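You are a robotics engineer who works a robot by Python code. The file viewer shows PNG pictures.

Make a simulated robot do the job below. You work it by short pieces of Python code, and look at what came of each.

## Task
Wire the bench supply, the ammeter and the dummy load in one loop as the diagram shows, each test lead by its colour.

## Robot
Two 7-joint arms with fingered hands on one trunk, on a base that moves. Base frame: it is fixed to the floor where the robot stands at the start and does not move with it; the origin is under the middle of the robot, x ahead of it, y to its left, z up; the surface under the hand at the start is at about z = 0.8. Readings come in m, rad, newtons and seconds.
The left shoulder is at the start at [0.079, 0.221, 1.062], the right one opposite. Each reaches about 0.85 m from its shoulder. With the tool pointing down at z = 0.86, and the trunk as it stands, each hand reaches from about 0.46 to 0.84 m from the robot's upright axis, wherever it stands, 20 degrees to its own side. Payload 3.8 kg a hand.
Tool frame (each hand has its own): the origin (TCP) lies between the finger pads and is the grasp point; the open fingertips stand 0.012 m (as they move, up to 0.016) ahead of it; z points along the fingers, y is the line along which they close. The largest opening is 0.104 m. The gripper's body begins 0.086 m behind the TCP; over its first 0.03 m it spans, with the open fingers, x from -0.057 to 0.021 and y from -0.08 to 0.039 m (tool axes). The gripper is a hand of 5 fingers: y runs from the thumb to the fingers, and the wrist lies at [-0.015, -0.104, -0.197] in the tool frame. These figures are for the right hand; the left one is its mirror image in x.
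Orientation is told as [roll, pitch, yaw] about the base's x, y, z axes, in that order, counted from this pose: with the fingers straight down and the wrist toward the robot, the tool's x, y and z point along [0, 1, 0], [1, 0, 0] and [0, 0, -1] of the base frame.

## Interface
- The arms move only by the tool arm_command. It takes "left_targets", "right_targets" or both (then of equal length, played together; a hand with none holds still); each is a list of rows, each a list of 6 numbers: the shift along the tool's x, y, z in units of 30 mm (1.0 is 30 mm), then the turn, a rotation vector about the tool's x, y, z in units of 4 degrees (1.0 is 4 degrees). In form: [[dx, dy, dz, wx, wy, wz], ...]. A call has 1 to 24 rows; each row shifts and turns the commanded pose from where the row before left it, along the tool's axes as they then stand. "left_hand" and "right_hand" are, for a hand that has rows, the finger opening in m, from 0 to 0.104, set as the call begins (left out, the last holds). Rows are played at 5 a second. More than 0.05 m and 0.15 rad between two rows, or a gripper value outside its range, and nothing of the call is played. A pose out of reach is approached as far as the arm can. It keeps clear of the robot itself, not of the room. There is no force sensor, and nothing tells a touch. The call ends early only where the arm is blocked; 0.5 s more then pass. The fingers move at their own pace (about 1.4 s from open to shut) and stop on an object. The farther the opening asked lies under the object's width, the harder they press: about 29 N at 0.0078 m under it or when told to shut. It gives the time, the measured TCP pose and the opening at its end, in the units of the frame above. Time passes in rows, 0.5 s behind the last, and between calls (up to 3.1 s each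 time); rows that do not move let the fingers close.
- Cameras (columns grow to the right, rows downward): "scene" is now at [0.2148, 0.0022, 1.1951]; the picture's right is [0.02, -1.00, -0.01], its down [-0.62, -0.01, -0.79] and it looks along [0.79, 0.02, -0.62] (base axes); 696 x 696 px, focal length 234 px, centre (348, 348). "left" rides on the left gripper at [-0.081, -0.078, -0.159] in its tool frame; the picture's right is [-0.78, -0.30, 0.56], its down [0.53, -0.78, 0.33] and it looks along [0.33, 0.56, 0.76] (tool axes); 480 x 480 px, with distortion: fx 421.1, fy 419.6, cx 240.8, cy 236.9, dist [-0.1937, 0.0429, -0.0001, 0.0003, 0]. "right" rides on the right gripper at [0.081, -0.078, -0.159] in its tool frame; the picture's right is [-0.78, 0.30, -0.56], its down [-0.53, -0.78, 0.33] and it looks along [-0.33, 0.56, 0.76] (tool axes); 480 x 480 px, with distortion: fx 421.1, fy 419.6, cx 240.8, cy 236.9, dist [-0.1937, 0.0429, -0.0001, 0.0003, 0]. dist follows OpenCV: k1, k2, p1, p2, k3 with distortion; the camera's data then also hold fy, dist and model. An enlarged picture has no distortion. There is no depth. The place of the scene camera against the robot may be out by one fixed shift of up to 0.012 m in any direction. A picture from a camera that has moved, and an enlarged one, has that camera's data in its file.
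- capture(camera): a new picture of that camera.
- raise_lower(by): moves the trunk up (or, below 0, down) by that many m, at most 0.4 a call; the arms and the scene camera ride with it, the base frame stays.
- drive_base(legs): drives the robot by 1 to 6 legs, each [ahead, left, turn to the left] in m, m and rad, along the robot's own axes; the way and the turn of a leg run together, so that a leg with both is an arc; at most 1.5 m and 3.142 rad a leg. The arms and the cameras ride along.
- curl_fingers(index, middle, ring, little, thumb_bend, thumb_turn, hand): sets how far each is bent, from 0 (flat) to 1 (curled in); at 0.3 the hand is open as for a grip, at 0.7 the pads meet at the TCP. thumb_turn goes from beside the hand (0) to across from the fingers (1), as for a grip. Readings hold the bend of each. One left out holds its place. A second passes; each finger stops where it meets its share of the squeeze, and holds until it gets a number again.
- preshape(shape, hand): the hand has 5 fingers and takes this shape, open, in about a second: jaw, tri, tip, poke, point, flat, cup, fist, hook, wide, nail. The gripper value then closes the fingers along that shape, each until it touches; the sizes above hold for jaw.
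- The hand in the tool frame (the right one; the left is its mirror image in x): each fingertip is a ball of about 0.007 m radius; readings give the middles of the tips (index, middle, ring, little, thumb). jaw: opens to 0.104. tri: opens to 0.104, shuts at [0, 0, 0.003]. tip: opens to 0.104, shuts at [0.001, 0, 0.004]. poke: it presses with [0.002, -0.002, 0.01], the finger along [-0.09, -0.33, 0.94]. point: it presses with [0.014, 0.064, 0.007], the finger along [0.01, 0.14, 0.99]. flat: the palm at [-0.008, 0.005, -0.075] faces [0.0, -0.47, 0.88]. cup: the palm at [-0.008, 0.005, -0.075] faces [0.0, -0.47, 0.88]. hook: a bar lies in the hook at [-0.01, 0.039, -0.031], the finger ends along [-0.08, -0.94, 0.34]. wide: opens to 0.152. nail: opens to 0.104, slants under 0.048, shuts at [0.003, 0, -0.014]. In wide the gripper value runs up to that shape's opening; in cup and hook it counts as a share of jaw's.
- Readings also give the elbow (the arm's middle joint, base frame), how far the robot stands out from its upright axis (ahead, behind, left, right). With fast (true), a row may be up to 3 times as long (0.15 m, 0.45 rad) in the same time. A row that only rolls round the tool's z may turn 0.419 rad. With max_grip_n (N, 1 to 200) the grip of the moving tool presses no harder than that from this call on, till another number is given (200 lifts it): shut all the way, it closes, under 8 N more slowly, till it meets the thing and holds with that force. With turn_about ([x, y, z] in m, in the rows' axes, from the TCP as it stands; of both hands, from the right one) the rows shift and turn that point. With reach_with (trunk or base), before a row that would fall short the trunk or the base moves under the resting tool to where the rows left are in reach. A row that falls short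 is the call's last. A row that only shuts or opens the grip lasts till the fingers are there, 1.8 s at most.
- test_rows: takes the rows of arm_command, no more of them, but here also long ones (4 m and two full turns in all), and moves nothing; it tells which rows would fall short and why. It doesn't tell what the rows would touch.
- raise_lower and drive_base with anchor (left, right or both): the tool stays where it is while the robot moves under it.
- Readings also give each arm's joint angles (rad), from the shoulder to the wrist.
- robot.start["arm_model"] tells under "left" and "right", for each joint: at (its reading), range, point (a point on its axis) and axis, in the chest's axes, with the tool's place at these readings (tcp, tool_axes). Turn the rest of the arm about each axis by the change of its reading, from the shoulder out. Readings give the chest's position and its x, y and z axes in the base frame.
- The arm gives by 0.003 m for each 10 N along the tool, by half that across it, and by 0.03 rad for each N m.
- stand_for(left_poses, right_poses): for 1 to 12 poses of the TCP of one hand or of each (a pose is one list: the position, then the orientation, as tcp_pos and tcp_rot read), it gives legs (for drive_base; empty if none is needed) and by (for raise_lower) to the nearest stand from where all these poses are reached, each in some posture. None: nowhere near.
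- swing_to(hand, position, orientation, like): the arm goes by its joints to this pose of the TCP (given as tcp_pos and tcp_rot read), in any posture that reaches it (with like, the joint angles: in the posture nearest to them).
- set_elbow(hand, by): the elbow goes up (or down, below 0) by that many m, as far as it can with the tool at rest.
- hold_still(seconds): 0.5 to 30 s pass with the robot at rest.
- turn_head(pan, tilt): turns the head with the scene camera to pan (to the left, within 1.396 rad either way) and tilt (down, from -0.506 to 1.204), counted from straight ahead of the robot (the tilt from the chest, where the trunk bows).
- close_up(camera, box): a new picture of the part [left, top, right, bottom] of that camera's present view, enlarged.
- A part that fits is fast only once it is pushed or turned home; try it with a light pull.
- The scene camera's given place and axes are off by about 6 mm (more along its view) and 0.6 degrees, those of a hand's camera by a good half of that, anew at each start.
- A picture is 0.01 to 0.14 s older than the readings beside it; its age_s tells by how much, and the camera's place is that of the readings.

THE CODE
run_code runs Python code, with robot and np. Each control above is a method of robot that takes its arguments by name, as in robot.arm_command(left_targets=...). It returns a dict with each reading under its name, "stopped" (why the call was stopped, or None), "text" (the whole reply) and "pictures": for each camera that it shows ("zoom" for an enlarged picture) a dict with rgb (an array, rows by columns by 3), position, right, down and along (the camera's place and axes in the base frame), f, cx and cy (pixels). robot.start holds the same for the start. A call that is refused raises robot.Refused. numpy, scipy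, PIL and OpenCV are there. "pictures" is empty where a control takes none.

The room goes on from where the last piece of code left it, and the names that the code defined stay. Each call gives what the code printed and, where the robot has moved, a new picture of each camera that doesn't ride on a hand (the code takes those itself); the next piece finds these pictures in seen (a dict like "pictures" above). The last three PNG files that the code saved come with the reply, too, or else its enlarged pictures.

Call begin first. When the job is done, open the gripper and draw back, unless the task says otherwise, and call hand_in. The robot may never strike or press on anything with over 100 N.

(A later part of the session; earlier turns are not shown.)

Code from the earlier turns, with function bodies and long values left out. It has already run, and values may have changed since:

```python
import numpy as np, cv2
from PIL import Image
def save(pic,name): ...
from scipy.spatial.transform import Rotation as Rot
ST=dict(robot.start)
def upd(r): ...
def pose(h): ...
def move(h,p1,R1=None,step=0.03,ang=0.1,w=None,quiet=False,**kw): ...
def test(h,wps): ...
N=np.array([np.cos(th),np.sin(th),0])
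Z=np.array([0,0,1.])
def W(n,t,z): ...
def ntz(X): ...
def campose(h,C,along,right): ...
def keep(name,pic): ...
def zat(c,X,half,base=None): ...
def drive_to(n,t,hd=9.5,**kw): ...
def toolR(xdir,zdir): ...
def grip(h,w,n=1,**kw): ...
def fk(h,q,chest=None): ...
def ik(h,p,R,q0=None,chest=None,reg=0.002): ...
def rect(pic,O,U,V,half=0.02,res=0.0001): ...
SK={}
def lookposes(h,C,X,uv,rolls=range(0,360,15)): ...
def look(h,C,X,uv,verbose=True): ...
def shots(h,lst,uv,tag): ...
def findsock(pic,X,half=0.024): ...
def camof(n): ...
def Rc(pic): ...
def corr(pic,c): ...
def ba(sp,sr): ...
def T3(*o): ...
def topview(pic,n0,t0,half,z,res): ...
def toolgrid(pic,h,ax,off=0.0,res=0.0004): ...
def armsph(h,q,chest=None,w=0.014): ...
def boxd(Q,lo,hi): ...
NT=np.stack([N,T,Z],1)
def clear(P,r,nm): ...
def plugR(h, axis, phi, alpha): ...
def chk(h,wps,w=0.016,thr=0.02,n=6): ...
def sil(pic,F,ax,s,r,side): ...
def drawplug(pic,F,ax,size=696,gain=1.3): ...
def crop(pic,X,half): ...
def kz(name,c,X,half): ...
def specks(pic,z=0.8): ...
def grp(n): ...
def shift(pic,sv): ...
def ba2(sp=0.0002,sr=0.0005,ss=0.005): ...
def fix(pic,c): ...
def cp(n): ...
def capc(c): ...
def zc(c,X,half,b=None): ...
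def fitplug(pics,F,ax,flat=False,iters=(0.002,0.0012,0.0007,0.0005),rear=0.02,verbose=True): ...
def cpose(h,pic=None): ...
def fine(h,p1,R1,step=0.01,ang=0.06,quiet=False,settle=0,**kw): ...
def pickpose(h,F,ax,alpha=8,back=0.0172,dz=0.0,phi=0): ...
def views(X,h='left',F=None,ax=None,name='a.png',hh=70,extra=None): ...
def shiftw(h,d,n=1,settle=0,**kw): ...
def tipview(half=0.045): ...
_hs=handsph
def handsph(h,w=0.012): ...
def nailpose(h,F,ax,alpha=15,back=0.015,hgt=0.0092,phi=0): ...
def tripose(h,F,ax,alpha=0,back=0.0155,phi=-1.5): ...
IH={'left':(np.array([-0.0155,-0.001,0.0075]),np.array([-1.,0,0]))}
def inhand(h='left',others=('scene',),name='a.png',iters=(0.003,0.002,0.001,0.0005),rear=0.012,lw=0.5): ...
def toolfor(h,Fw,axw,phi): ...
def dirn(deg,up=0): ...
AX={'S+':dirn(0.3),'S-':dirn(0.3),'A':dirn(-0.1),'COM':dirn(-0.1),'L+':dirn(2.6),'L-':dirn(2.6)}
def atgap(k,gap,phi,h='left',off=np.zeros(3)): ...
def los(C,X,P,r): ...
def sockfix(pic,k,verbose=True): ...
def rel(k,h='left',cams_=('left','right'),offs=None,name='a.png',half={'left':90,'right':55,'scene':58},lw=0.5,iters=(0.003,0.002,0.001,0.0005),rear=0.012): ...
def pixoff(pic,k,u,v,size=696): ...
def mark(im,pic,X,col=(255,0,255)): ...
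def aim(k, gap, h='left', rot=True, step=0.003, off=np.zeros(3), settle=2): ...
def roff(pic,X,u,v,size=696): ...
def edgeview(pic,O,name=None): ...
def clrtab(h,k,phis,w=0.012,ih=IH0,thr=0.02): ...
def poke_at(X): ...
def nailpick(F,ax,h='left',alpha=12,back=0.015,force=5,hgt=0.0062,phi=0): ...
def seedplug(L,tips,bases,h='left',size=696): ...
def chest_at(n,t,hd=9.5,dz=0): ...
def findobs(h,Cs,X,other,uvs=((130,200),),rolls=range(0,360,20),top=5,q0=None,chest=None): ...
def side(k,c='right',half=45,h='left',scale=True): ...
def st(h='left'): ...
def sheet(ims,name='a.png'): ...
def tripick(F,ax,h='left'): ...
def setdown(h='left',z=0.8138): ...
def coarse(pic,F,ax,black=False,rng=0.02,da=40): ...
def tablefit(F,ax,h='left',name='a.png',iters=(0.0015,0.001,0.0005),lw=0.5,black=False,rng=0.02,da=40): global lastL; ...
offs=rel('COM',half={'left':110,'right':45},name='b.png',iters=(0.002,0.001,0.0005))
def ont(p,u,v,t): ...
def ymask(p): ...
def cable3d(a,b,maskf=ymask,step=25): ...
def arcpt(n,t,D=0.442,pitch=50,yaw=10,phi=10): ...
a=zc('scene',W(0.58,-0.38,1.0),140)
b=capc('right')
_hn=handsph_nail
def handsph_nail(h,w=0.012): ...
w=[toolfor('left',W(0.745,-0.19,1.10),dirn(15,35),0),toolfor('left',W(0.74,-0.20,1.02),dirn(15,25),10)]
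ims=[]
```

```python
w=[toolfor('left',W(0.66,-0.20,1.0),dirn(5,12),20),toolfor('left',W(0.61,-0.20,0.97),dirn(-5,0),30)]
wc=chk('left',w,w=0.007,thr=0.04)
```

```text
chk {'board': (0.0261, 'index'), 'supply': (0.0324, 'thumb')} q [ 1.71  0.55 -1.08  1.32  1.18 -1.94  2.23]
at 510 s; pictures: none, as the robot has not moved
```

```python
for p,R in w:
    r=move('left',p,R,step=0.007,ang=0.05);st()
    if r['stopped']:break
print(ST['left_joint angles'])
a=zc('scene',W(0.56,-0.30,0.95),110);b=zc('right',W(0.56,-0.30,0.97),140)
Image.fromarray(np.hstack([a['rgb'],cv2.resize(b['rgb'],(696,696))])).save('a.png');print(cable3d(a,capc('right'),step=35).round(3))
save(capc('left'),'b.png')
```

```text
left at [ 0.6727 -0.094   0.9869] err [ 0.0015 -0.0005  0.001 ] rot err deg [ 0.37 -0.21  0.13] w 0.0057
0.0057 [-0.0037, 0.0089, -0.0133] [-0.003, -0.0137, -0.0151] [ 0.6466 -0.2032  0.9875]
left at [ 0.6173 -0.1012  0.9597] err [-0.0014  0.0004  0.0002] rot err deg [-0.04 -0.02  0.01] w 0.0057
0.0057 [-0.0037, 0.0089, -0.0133] [-0.003, -0.0137, -0.0151] [ 0.5936 -0.2032  0.9599]
[1.819, 0.592, -1.251, 1.323, 1.314, -1.864, 2.262]
[[ 0.58  -0.2    0.973]
 [ 0.583 -0.167  0.963]
 [ 0.475 -0.413  0.99 ]
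 [ 0.458 -0.422  0.985]
 [ 0.443 -0.419  0.975]
 [ 0.456 -0.344  0.958]
 [ 0.442 -0.359  0.957]
 [ 0.517 -0.423  0.866]
 [ 0.452 -0.243  0.924]
 [ 0.447 -0.268  0.929]
 [ 0.438 -0.309  0.939]
 [ 0.434 -0.329  0.942]
 [ 0.5   -0.403  0.866]
 [ 0.499 -0.369  0.847]
 [ 0.448 -0.361  0.876]]
at 515 s; pictures: scene, a.png, b.png
```

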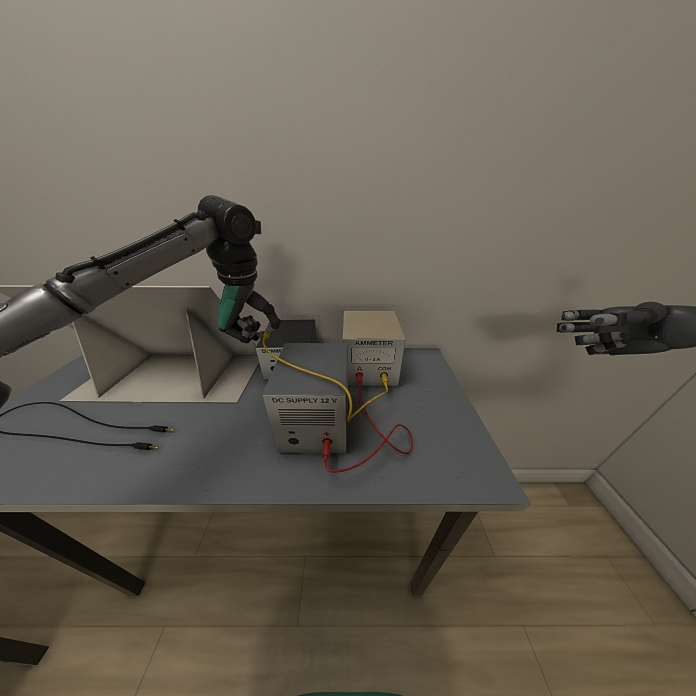

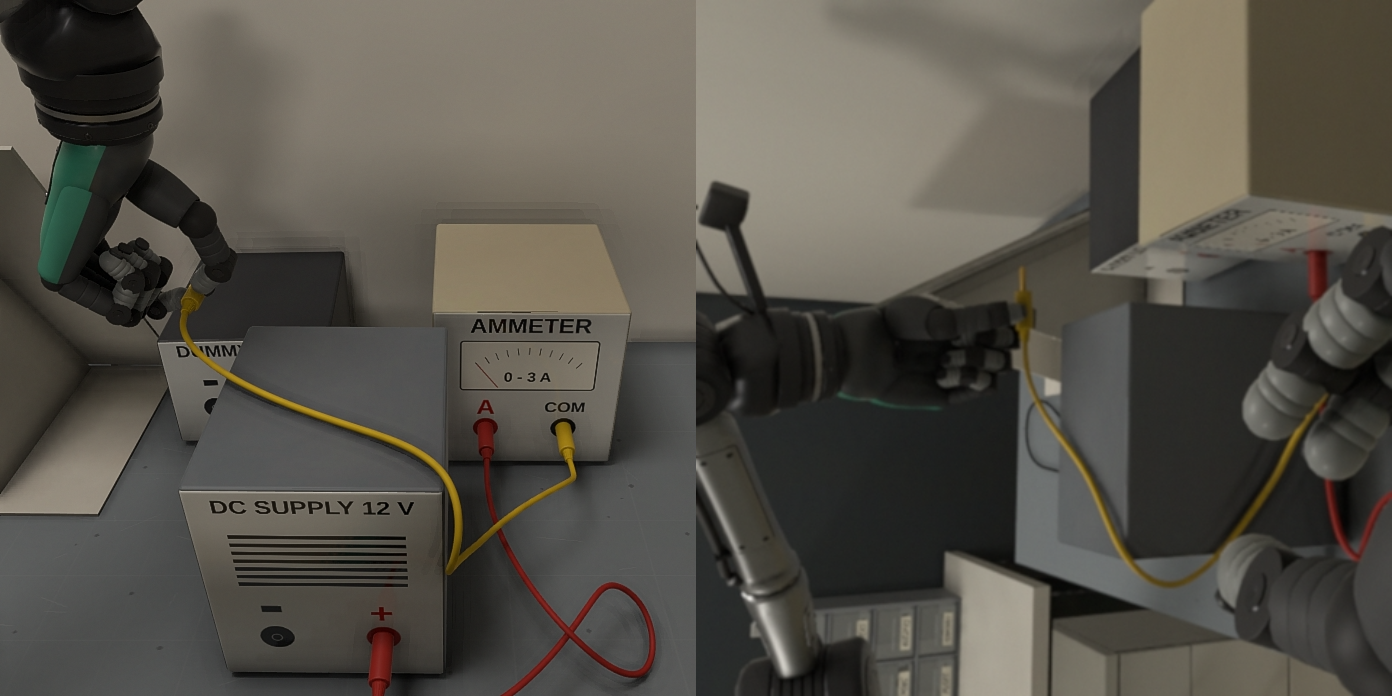

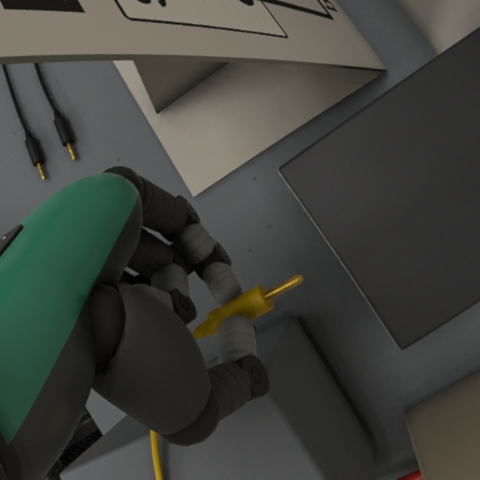

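```python
w=[toolfor('left',W(0.63,-0.24,1.08),dirn(0,15),20),toolfor('left',W(0.68,-0.27,1.19),dirn(5,40),10)]
chk('left',w,w=0.007,thr=0.04)
for p,R in w:move('left',p,R,step=0.01,ang=0.05)
r=drive_to(0.04,-0.31,9.5,anchor='both');print(ntz(pose('left')[0]),ST['left_joint angles'],ntz(pose('right')[0]))
WA=[arcpt(0.748,-0.26,0.454),arcpt(0.75,-0.175,0.454,pitch=45,yaw=15,phi=0),arcpt(0.752,-0.12,0.454,pitch=35,yaw=25,phi=0),arcpt(0.752,-0.085,0.452,pitch=25,yaw=30,phi=0),arcpt(0.752,-0.06,0.448,pitch=15,yaw=30,phi=0)]
print([ntz(p) for p,R in WA])
for i in range(2,6):chk('left',WA[:i],w=0.007,thr=0.04,n=3)
```

```text
chk {'board': (0.0331, 'index')} q [ 2.19  0.17 -1.44  1.02  0.83 -1.82  2.54]
left at [ 0.6494 -0.1361  1.0654] err [0.0008 0.0006 0.0002] rot err deg [-0.14  0.12 -0.18] w 0.0057
left at [ 0.7115 -0.1559  1.1698] err [ 0.0014 -0.0006 -0.0013] rot err deg [0.28 0.01 0.11] w 0.0056
base n,t,hd [ 0.0424 -0.3094] 9.453803619658583
[ 0.6753 -0.2705  1.1703] [2.234, 0.157, -1.442, 1.297, 0.953, -2.021, 2.772] [ 0.4878 -0.7121  1.0516]
[array([ 0.7461, -0.2603,  1.2248]), array([ 0.7458, -0.174 ,  1.1688]), array([ 0.7448, -0.1212,  1.1165]), array([ 0.7422, -0.0883,  1.0686]), array([ 0.7398, -0.0647,  1.0151])]
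chk {} q [ 2.22  0.08 -1.63  0.92  0.8  -1.96  2.7 ]
chk {} q [ 2.2   0.07 -1.75  0.75  0.97 -1.99  2.68]
chk {'wall': (0.0088, 'cam')} q [ 2.14  0.04 -1.81  0.57  1.09 -1.99  2.59]
chk {'wall': (-0.0172, 'cam'), 'board': (0.0395, 'little')} q [ 2.05  0.05 -1.79  0.46  1.13 -1.97  2.47]
at 524 s; pictures: scene
```

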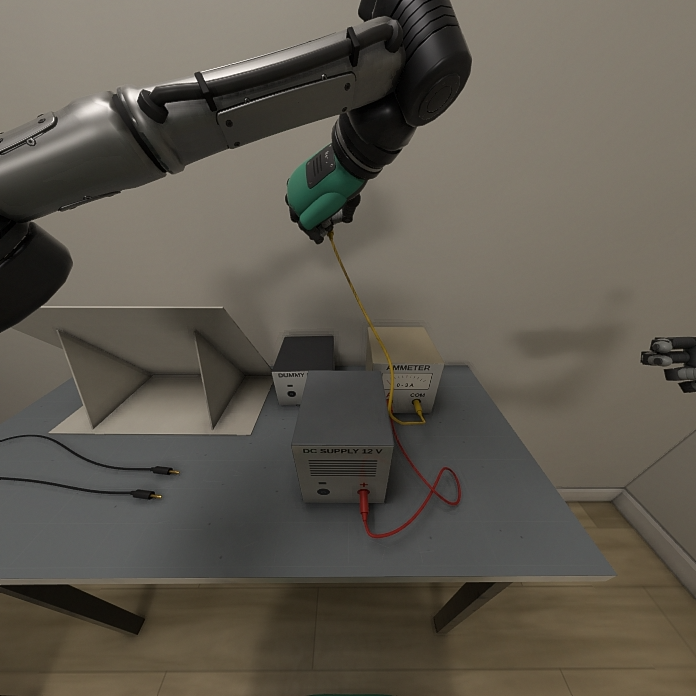

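```python
WA=[arcpt(0.748,-0.30,0.454),arcpt(0.75,-0.22,0.456,pitch=48,yaw=12,phi=5),arcpt(0.752,-0.16,0.456,pitch=42,yaw=15,phi=0),arcpt(0.754,-0.115,0.456,pitch=36,yaw=15,phi=0)]
print([ntz(p) for p,R in WA]);wc=chk('left',WA,w=0.007,thr=0.045,n=3)
ims=[]
if all(v[0]>0.015 for v in wc.values()):
    for p,R in WA:
        r=move('left',p,R,step=0.006,ang=0.04);st();ims.append(zc('right',W(0.58,-0.37,0.95),80)['rgb'])
        if r['stopped']:break
    sheet(ims);save(zc('scene',W(0.6,-0.3,1.0),130),'b.png')
```

```text
[array([ 0.7461, -0.3003,  1.2422]), array([ 0.7472, -0.2195,  1.2039]), array([ 0.7469, -0.1593,  1.1573]), array([ 0.747 , -0.1148,  1.1078])]
chk {} q [ 2.15  0.26 -1.63  1.06  0.86 -1.95  2.66]
left at [ 0.7849 -0.1733  1.2425] err [-0.0005 -0.0003  0.0003] rot err deg [-0.13 -0.22 -0.16] w 0.005
0.005 [-0.0026, 0.0086, -0.0122] [-0.0035, -0.0124, -0.0148] [ 0.7457 -0.2993  1.242 ]
left at [ 0.7735 -0.0916  1.2025] err [ 0.0003  0.0016 -0.0014] rot err deg [ 0.18  0.31 -0.2 ] w 0.0053
0.0053 [-0.0043, 0.009, -0.0121] [-0.0032, -0.0126, -0.0146] [ 0.7484 -0.219   1.2044]
left at [ 0.763  -0.035   1.1586] err [ 0.0001 -0.0012  0.0013] rot err deg [-0.45  0.02 -0.05] w 0.0054
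0.0054 [-0.0043, 0.009, -0.0121] [-0.0032, -0.0126, -0.0146] [ 0.7477 -0.1597  1.1587]
left at [0.7563 0.0107 1.1091] err [0.0006 0.0006 0.0013] rot err deg [ 0.65 -0.07  0.19] w 0.0059
0.0059 [-0.0043, 0.0091, -0.0144] [-0.0032, -0.0126, -0.0146] [ 0.7473 -0.1136  1.1077]
at 537 s; pictures: scene, a.png, b.png
```

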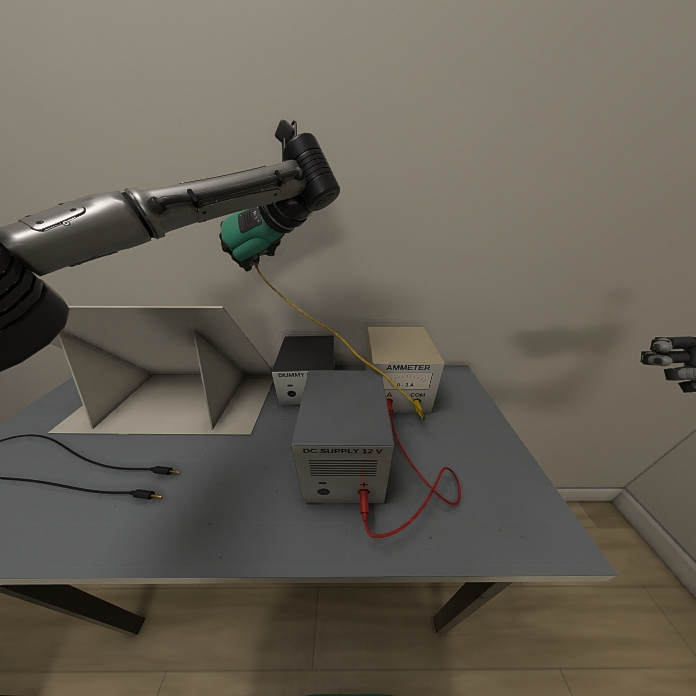

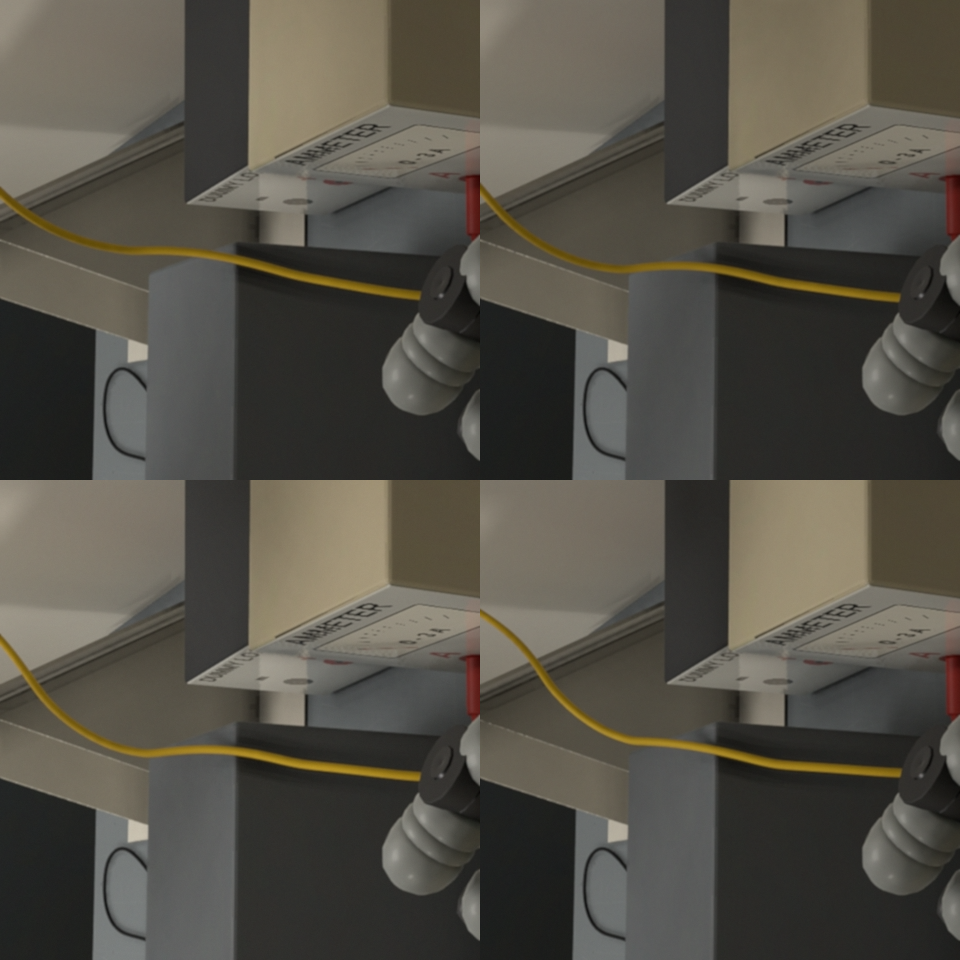

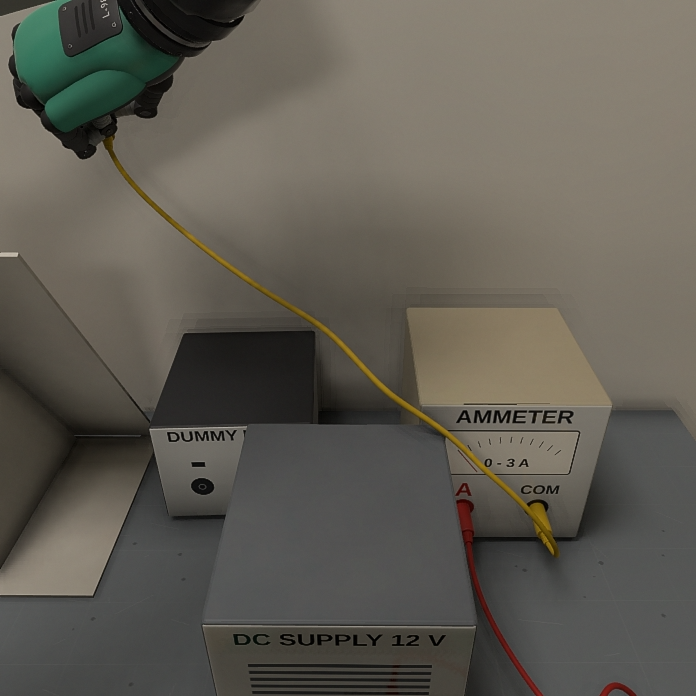

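```python
upd(robot.preshape(shape='point',hand='right'));print(ST['right_fingertips'],ST['right_bend'])
ftR=np.array(ST['right_fingertips'][0])
def handsph_point(h,w=0):
    P,r,nm=handsph_nail('left',0.012);k=[i for i,n in enumerate(nm) if n not in('index','thumb')];P,r,nm=list(P[k]),list(r[k]),[nm[i] for i in k]
    tip=np.array(ST[h+'_fingertips'][0])*np.array([-1 if h=='right' else 1,1,1]);th_=np.array(ST[h+'_fingertips'][4])*np.array([-1 if h=='right' else 1,1,1])
    for s in np.linspace(0,1,6):P.append(tip+(np.array([-0.014,0.04,-0.068])-tip)*s);r.append(0.008+0.003*s);nm.append('index')
    for X,rr_ in((th_,.009),(np.array([-0.012,-0.018,-0.025]),.01),(np.array([-0.005,-0.038,-0.04]),.013),(np.array([-0.005,-0.032,-0.07]),.017)):P.append(X);r.append(rr_);nm.append('thumb')
    P=np.array(P)
    if h=='right':P[:,0]*=-1
    return P,np.array(r),nm
def handsph(h,w=0.012):
    s=ST[h+'_shape'];return handsph_nail(h,w) if s=='nail' else handsph_point(h) if s=='point' else _hs(h,w)
zd=dirn(80,-14);Rn=toolR(Z,zd)
def pt_at(X): return X-Rn@ftR
wn=[(pt_at(W(0.53,-0.42,1.02)),Rn),(pt_at(W(0.545,-0.338,0.985)),Rn),(pt_at(W(0.545,-0.338,0.9645)),Rn),(pt_at(W(0.60,-0.338,0.9645)),Rn)]
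wc=chk('right',wn,thr=0.03)
PO,rO,_=armsph('left',ST['left_joint angles']);q=np.array(ST['right_joint angles'])
for p,R in wn:
    q,e=ik('right',p,R,q);P_,r_,nm=armsph('right',q);print(q.round(2),round(e,4),(np.linalg.norm(P_[:,None]-PO[None],axis=2)-r_[:,None]-rO[None]).min())
```

```text
[[0.0143, 0.0628, -0.0005], [-0.0104, -0.008, -0.0522], [-0.0247, -0.01, -0.0589], [-0.0355, -0.0097, -0.061], [0.0185, 0.0332, -0.0257]] [0.28, 0.96, 0.97, 0.96, 0.96, 0.59]
chk {'ik': (np.float64(-0.0079), ''), 'supply': (-0.0084, 'middle'), 'amm': (0.0245, 'index')} q [-0.72  2.21  0.6   2.34 -0.59 -0.6  -2.55]
[ 0.77  1.71 -0.71  2.49 -0.35 -0.03 -2.98] 0.0234 0.20530435967736607
[ 2.2   1.21 -2.26  2.49 -0.36 -0.49 -2.98] 0.0129 0.19660084164049244
[ 2.12  1.2  -2.26  2.49 -0.45 -0.54 -2.95] 0.0078 0.2163524126974863
[ 2.12  1.1  -2.21  2.34 -0.41 -0.49 -2.9 ] 0.0 0.20578654350305428
at 539 s; pictures: scene
```

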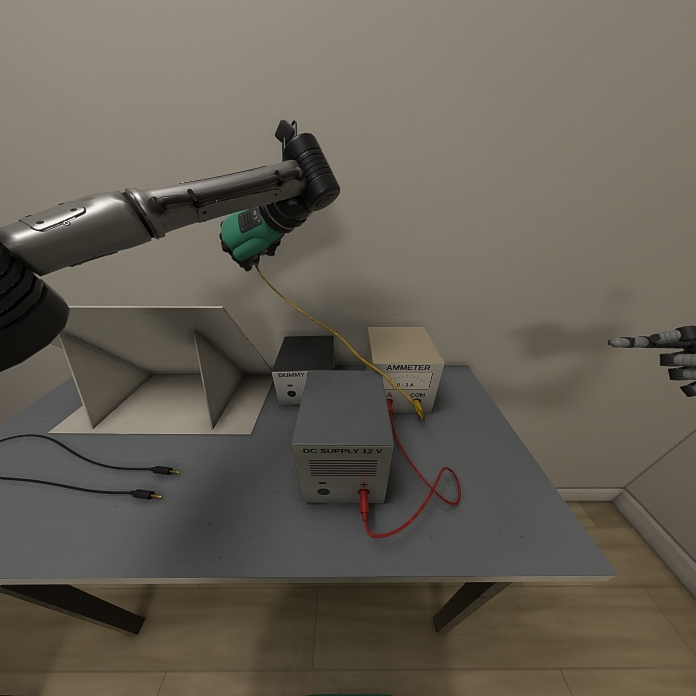

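```python
cand=[]
for yaw in(0,25,50,75):
    for lean in(0,10):
        Rn=Rot.from_rotvec(N*np.radians(lean)).as_matrix()@toolR(dirn(90+yaw),-Z)
        wn=[(pt_at(W(0.535,-0.39,1.02)),Rn),(pt_at(W(0.535,-0.376,0.932)),Rn),(pt_at(W(0.59,-0.376,0.932)),Rn)]
        q=np.array([2.3,1.1,-1.5,2.0,-1.4,1.4,-1.8]);o=[]
        for p,R in wn:
            q,e=ik('right',p,R,q);P_,r_,nm=armsph('right',q);c=clear(P_,r_,nm)
            o.append((round(e,4),c['supply'],c['amm'],round(float((np.linalg.norm(P_[:,None]-PO[None],axis=2)-r_[:,None]-rO[None]).min()),3)))
        print(yaw,lean,ntz(Rn[:,2]).round(2),q.round(2),o)
```

```text
0 0 [ 0.  0. -1.] [ 2.19  0.8  -1.76  2.2  -1.95  1.38 -1.68] [(np.float64(0.0), (0.0659, 'index'), (0.1049, 'index'), 0.15), (np.float64(0.0), (0.003, 'thumb'), (0.0727, 'index'), 0.171), (np.float64(0.0), (0.003, 'thumb'), (0.0177, 'index'), 0.141)]
0 10 [ 0.    0.17 -0.98] [ 2.12  0.93 -1.73  2.25 -1.98  1.24 -1.66] [(np.float64(0.0), (0.0659, 'index'), (0.1049, 'index'), 0.158), (np.float64(0.0), (0.007, 'index'), (0.0727, 'index'), 0.188), (np.float64(0.0), (0.0072, 'thumb'), (0.0177, 'index'), 0.146)]
25 0 [ 0.  0. -1.] [ 2.08  1.   -1.68  2.17 -1.84  1.12 -2.31] [(np.float64(0.0), (0.0659, 'index'), (0.1049, 'index'), 0.155), (np.float64(0.0), (0.007, 'index'), (0.0727, 'index'), 0.21), (np.float64(0.0), (0.0088, 'index'), (0.0177, 'index'), 0.177)]
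25 10 [ 0.    0.17 -0.98] [ 2.02  1.12 -1.68  2.2  -1.82  0.94 -2.32] [(np.float64(0.0), (0.0659, 'index'), (0.1049, 'index'), 0.164), (np.float64(0.0), (0.007, 'index'), (0.0727, 'index'), 0.218), (np.float64(0.0), (0.009, 'index'), (0.0177, 'index'), 0.192)]
50 0 [ 0.  0. -1.] [ 1.9   1.04 -1.51  2.01 -1.58  1.04 -2.98] [(np.float64(0.0004), (0.0659, 'index'), (0.1049, 'index'), 0.157), (np.float64(0.0), (0.007, 'index'), (0.0602, 'little'), 0.21), (np.float64(0.009), (0.0074, 'index'), (0.016, 'ring'), 0.191)]
50 10 [ 0.    0.17 -0.98] [ 1.73  1.12 -1.39  2.05 -1.57  0.91 -2.98] [(np.float64(0.0042), (0.0657, 'index'), (0.1051, 'index'), 0.166), (np.float64(0.0064), (0.0052, 'index'), (0.0584, 'little'), 0.219), (np.float64(0.017), (0.006, 'index'), (0.0113, 'little'), 0.202)]
75 0 [ 0.  0. -1.] [ 2.55  0.87 -2.3   2.09 -1.57  0.58 -2.98] [(np.float64(0.0848), (0.0617, 'index'), (0.1104, 'index'), 0.141), (np.float64(0.0776), (-0.0152, 'index'), (0.0535, 'little'), 0.2), (np.float64(0.0892), (-0.0092, 'index'), (0.0092, 'ring'), 0.19)]
75 10 [ 0.    0.17 -0.98] [ 2.67  0.87 -2.55  2.13 -1.6   0.24 -2.98] [(np.float64(0.0898), (0.0632, 'index'), (0.1084, 'index'), 0.145), (np.float64(0.0811), (-0.0172, 'index'), (0.0509, 'little'), 0.218), (np.float64(0.0909), (-0.0066, 'index'), (0.0052, 'little'), 0.211)]
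at 539 s; pictures: none, as the robot has not moved
```

```python
Rn=Rot.from_rotvec(N*np.radians(10)).as_matrix()@toolR(dirn(110),-Z)
p1=pt_at(W(0.53,-0.43,1.04));q,e=ik('right',p1,Rn,[2.1,1.1,-1.7,2.2,-1.8,1.0,-2.2])
wn=[(pt_at(W(0.52,-0.60,1.08)),Rn),(p1,Rn)]
chk('right',wn,thr=0.04);print(test('right',wn))
for p,R in wn:
    r=move('right',p,R,step=0.02,ang=0.08)
    if r['stopped']:break
print(ST['right_joint angles'])
```

```text
chk {} q [ 1.75  1.27 -0.98  2.32 -1.57  1.35 -2.35]
every row is in reach
right fingertips at the last pose, as now bent (base frame): [[0.594, -0.337, 1.039], [0.545, -0.401, 1.082], [0.551, -0.416, 1.087], [0.557, -0.426, 1.087], [0.566, -0.352, 1.064]]
right at [ 0.5637 -0.5494  1.0727] err [-0.0005 -0.0007 -0.0007] rot err deg [-0.28  0.   -0.07] w 0.0
right at [ 0.5464 -0.379   1.0343] err [0.0004 0.0004 0.0009] rot err deg [ 0.37 -0.09  0.02] w 0.0
[1.672, 1.267, -0.923, 2.325, -1.595, 1.347, -2.353]
at 546 s; pictures: scene
```

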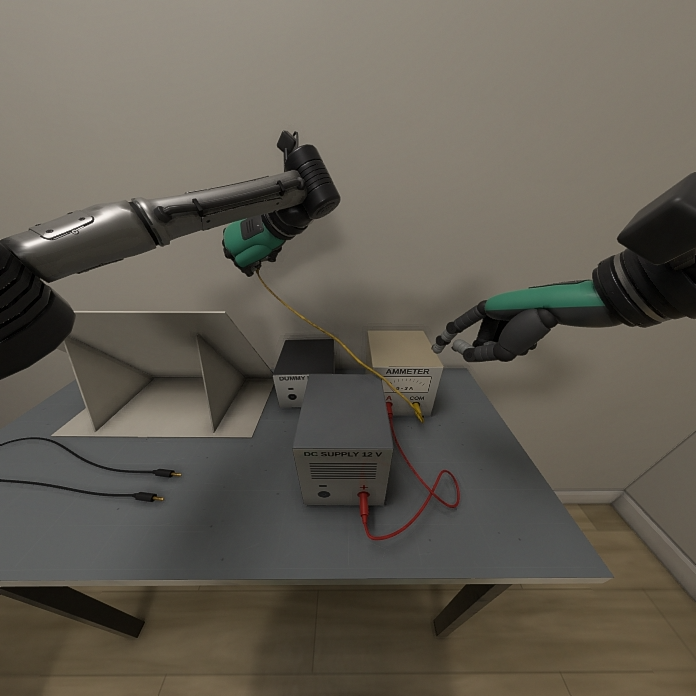

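```python
wn=[(pt_at(W(0.53,-0.385,0.97)),Rn),(pt_at(W(0.535,-0.378,0.928)),Rn)]
chk('right',wn)
for p,R in wn:fine('right',p,R,step=0.01)
a=zc('scene',W(0.57,-0.37,0.94),58);a2=capc('right')
shiftw('right',N*0.052,n=10,settle=2);st()
b=zc('scene',W(0.57,-0.37,0.94),58);b2=capc('right')
sheet([a['rgb'],b['rgb']]);sheet([a2['rgb'],b2['rgb']],'b.png')
```

```text
chk {'supply': (0.0091, 'index')} q [ 1.48  1.17 -1.13  2.42 -2.01  1.2  -2.16]
right ntz [ 0.4754 -0.4218  0.964 ] err mm [-0.46 -2.52  0.57] rot [-0.23 -0.07  0.04] w 0.0
right ntz [ 0.4813 -0.4099  0.9206] err mm [ 0.45  2.39 -0.82] rot [-0.17 -0.03  0.03] w 0.0
0.0053 [-0.0045, 0.01, -0.0126] [-0.0028, -0.0126, -0.0152] [ 0.7475 -0.1137  1.1076]
at 553 s; pictures: scene, a.png, b.png
```

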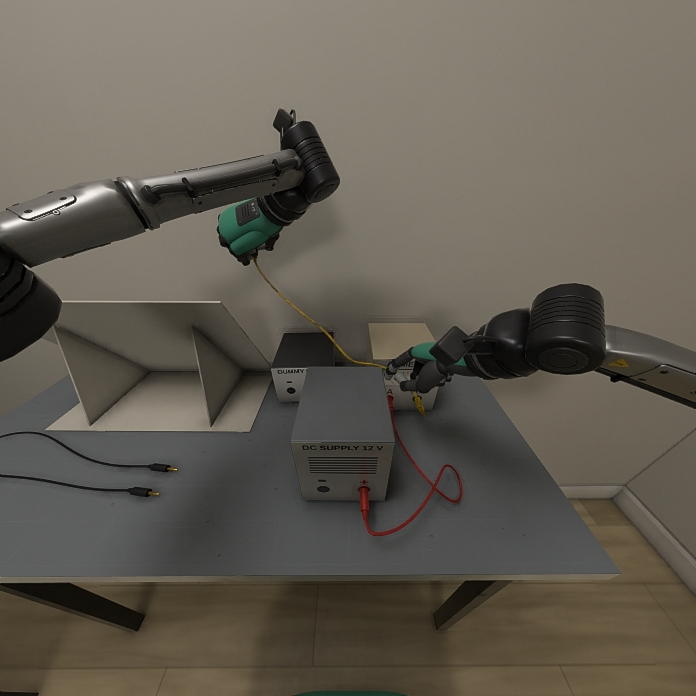

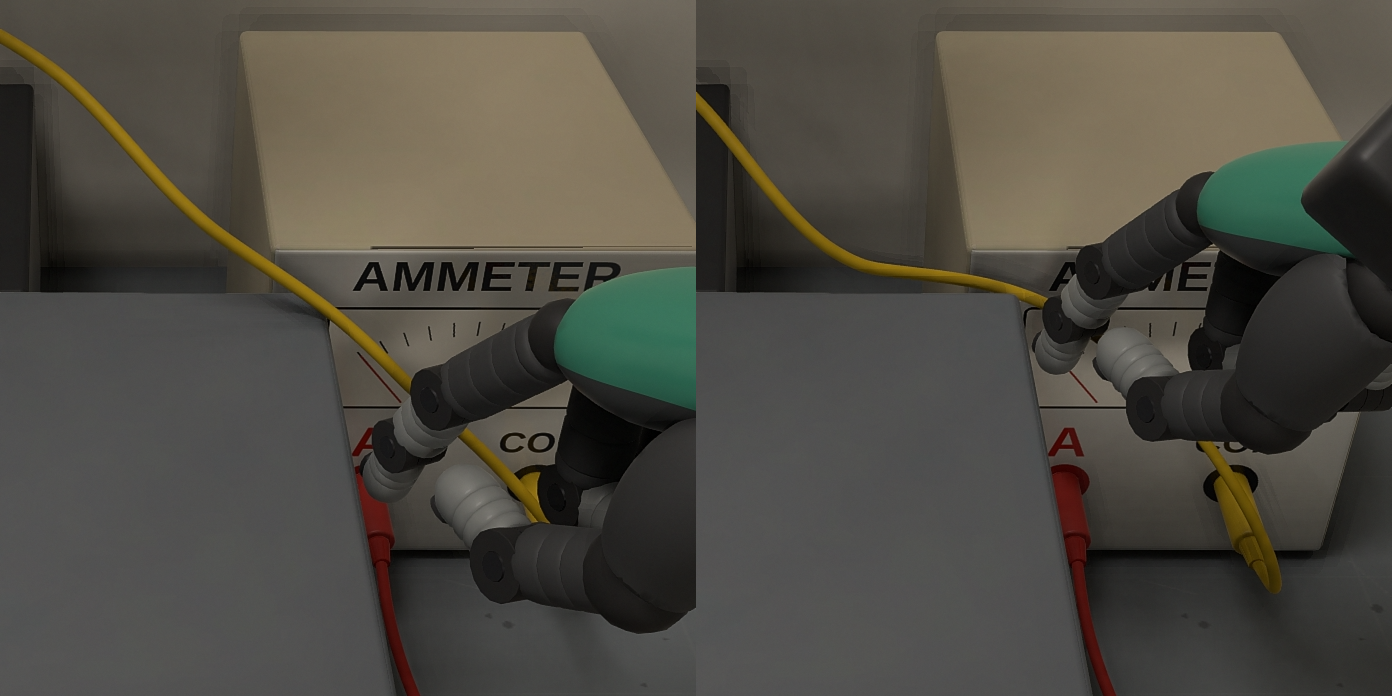

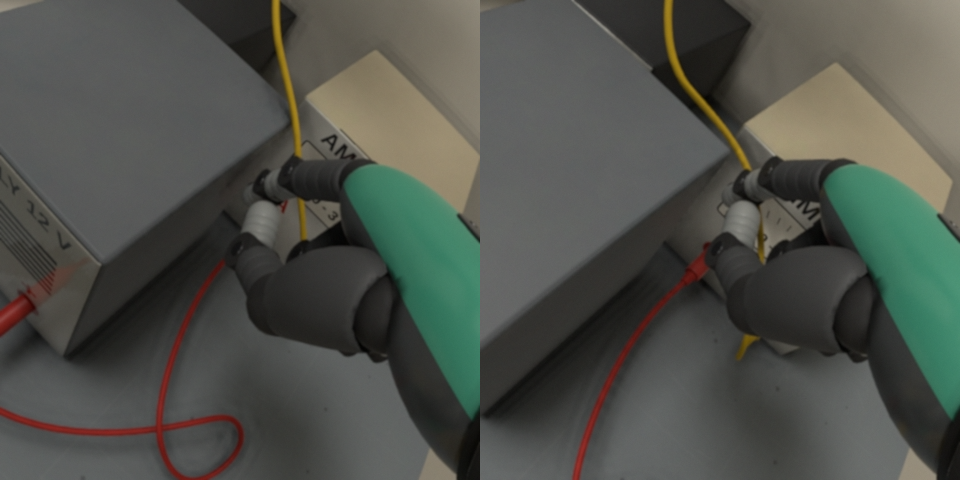

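```python
import inspect
st()
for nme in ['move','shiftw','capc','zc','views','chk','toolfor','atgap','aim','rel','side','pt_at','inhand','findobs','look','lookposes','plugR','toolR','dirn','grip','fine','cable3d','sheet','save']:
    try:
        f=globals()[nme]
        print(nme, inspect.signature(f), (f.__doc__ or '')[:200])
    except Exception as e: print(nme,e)
print(IH, offs if 'offs' in globals() else None)
print(SK, AX)
```

```text
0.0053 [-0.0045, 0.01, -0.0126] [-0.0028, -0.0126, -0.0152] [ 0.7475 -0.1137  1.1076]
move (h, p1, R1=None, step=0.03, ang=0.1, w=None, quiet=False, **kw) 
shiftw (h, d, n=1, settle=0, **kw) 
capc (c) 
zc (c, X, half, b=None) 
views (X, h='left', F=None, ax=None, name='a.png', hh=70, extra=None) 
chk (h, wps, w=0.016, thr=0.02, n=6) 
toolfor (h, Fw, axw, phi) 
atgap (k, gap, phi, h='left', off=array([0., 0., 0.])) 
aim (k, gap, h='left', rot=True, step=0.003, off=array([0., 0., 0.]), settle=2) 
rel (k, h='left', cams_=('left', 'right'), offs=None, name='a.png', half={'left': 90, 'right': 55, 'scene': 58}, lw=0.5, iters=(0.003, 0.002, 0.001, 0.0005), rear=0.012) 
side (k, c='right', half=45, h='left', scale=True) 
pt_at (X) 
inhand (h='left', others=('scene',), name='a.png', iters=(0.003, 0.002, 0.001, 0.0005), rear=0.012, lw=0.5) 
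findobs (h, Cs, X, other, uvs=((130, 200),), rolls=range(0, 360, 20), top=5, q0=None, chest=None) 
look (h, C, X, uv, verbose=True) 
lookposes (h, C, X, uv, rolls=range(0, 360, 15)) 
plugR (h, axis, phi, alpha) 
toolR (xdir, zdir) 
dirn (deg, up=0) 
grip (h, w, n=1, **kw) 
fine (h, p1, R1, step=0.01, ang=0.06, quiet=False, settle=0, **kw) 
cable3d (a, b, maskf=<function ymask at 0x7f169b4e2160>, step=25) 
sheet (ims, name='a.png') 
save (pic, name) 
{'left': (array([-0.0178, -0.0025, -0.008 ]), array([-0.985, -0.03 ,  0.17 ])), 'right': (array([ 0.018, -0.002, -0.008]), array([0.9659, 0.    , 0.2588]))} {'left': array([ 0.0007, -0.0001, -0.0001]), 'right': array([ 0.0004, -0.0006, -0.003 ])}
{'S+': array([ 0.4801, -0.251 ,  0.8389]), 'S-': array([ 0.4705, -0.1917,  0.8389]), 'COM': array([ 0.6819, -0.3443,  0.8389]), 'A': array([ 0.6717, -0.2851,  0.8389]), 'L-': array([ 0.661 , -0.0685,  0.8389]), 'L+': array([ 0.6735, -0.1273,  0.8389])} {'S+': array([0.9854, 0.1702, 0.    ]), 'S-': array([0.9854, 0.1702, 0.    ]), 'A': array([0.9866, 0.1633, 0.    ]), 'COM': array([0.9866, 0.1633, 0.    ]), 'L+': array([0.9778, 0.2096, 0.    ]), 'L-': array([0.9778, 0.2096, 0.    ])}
at 553 s; pictures: none, as the robot has not moved
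```

```python
a=capc('scene'); b=capc('left'); c=capc('right')
save(a,'a.png'); save(b,'b.png'); save(c,'c.png')
```

```text
at 553 s; pictures: a.png, b.png, c.png
```

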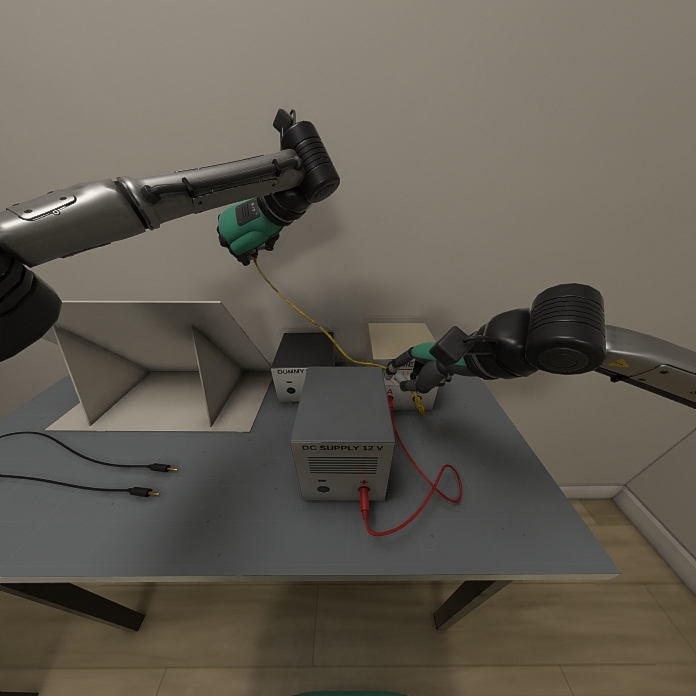

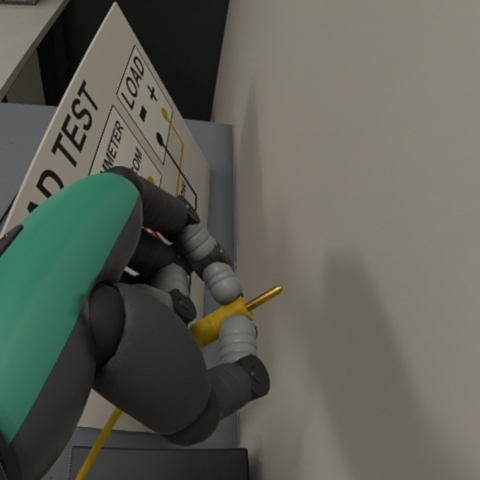

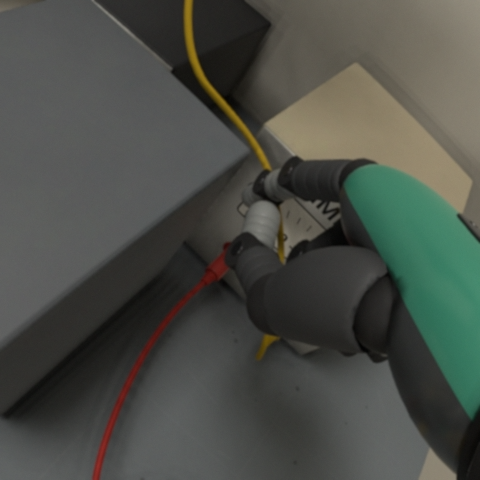

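```python
np.set_printoptions(precision=4,suppress=True,linewidth=160)
a=zc('scene',W(0.63,-0.30,0.95),110); c=capc('right')
pts=cable3d(a,c,step=22)
pts=pts[np.argsort(pts[:,1])]
print(pts)
save(a,'a.png')
p,R=cpose('right');print('tip',ntz(p+R@ftR),'R',(NT.T@R).round(2), ST['right_joint angles'], ST['left_joint angles'])
print([ntz(p+R@np.array(f)) for f in ST['right_fingertips']])
```

```text
[[ 0.5789 -0.4513  0.8419]
 [ 0.561  -0.3701  0.9738]
 [ 0.6134 -0.359   0.9301]
 [ 0.6182 -0.346   0.9295]
 [ 0.6157 -0.3323  0.9337]
 [ 0.6084 -0.3186  0.9415]
 [ 0.5995 -0.306   0.956 ]
 [ 0.599  -0.2959  0.9675]
 [ 0.603  -0.2875  0.9763]]
tip [ 0.588  -0.3768  0.9267] R [[-0.34  0.94 -0.  ]
 [ 0.93  0.34  0.17]
 [ 0.16  0.06 -0.99]] [1.518, 1.058, -1.124, 2.241, -1.983, 1.213, -2.257] [2.162, 0.264, -1.62, 1.068, 0.841, -1.967, 2.648]
[array([ 0.5874, -0.3769,  0.9259]), array([ 0.5304, -0.4328,  0.9744]), array([ 0.5338, -0.4482,  0.9769]), array([ 0.5383, -0.4605,  0.9798]), array([ 0.5558, -0.3885,  0.9507])]
at 553 s; pictures: a.png
```

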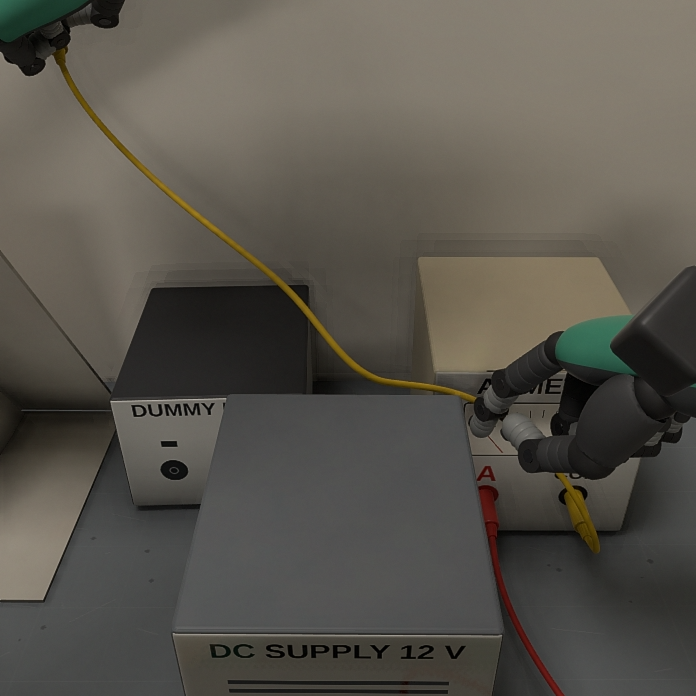

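```python
p,R=cpose('left');print(ntz(p),ntz(R@IH['left'][1]))
print({h:[j['range'] for j in robot.start['arm_model'][h]['joints']] if 'joints' in robot.start['arm_model'][h] else None for h in ['left']})
wps=[(W(0.74,-0.15,1.07),R),(W(0.725,-0.175,1.03),R),(W(0.70,-0.185,0.99),R)]
for i in range(3): chk('left',wps[:i+1],w=0.006)
```

```text
[ 0.7475 -0.1137  1.1076] [0.7789 0.2053 0.5926]
{'left': None}
chk {} q [ 2.11  0.21 -1.64  1.11  0.86 -1.99  2.76]
chk {} q [ 2.1   0.19 -1.73  1.19  0.94 -1.99  2.9 ]
chk {'ik': (np.float64(-0.0115), '')} q [ 2.07  0.22 -1.77  1.3   0.99 -1.99  2.98]
at 553 s; pictures: none, as the robot has not moved
```

```python
print(robot.start['arm_model']['left'].keys())
ims=[]
def cordview(X=W(0.63,-0.28,0.95),half=110,pr=True):
    a=zc('scene',X,half); c=capc('right')
    if pr:
        pts=cable3d(a,c,step=25)
        if len(pts):print(pts[np.argsort(pts[:,1])].round(3).tolist())
    return [a['rgb'],cv2.resize(c['rgb'],(696,696))]
for wp in wps[:2]:
    move('left',wp[0],wp[1],step=0.012); st()
    ims+=cordview()
sheet(ims)
```

```text
dict_keys(['at', 'range', 'point', 'axis', 'slides', 'tcp', 'tool_axes'])
left at [ 0.7541 -0.0261  1.0681] err [-0.0005 -0.0003 -0.0019] rot err deg [0.02 0.03 0.  ] w 0.0058
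0.0058 [-0.0045, 0.01, -0.0126] [-0.0028, -0.0126, -0.0152] [ 0.7388 -0.1504  1.0691]
[[0.569, -0.449, 0.85], [0.494, -0.397, 1.014], [0.493, -0.383, 1.029], [0.555, -0.37, 0.976], [0.613, -0.342, 0.929], [0.619, -0.326, 0.924], [0.599, -0.31, 0.941], [0.592, -0.31, 0.998], [0.584, -0.309, 0.986], [0.582, -0.308, 0.972]]
left at [ 0.7435 -0.0531  1.0306] err [-0.0004 -0.0002  0.0006] rot err deg [-0.28  0.14  0.06] w 0.0058
0.0058 [-0.0045, 0.01, -0.0126] [-0.0026, -0.0127, -0.0143] [ 0.7251 -0.1757  1.0301]
[[0.564, -0.451, 0.844], [0.568, -0.442, 0.861], [0.588, -0.371, 0.941], [0.517, -0.361, 1.012], [0.6, -0.354, 1.001], [0.579, -0.353, 0.999], [0.598, -0.35, 0.941], [0.57, -0.346, 0.991], [0.633, -0.345, 0.989], [0.569, -0.338, 0.978], [0.688, -0.334, 0.961], [0.763, -0.32, 0.919]]
at 555 s; pictures: scene, a.png
```

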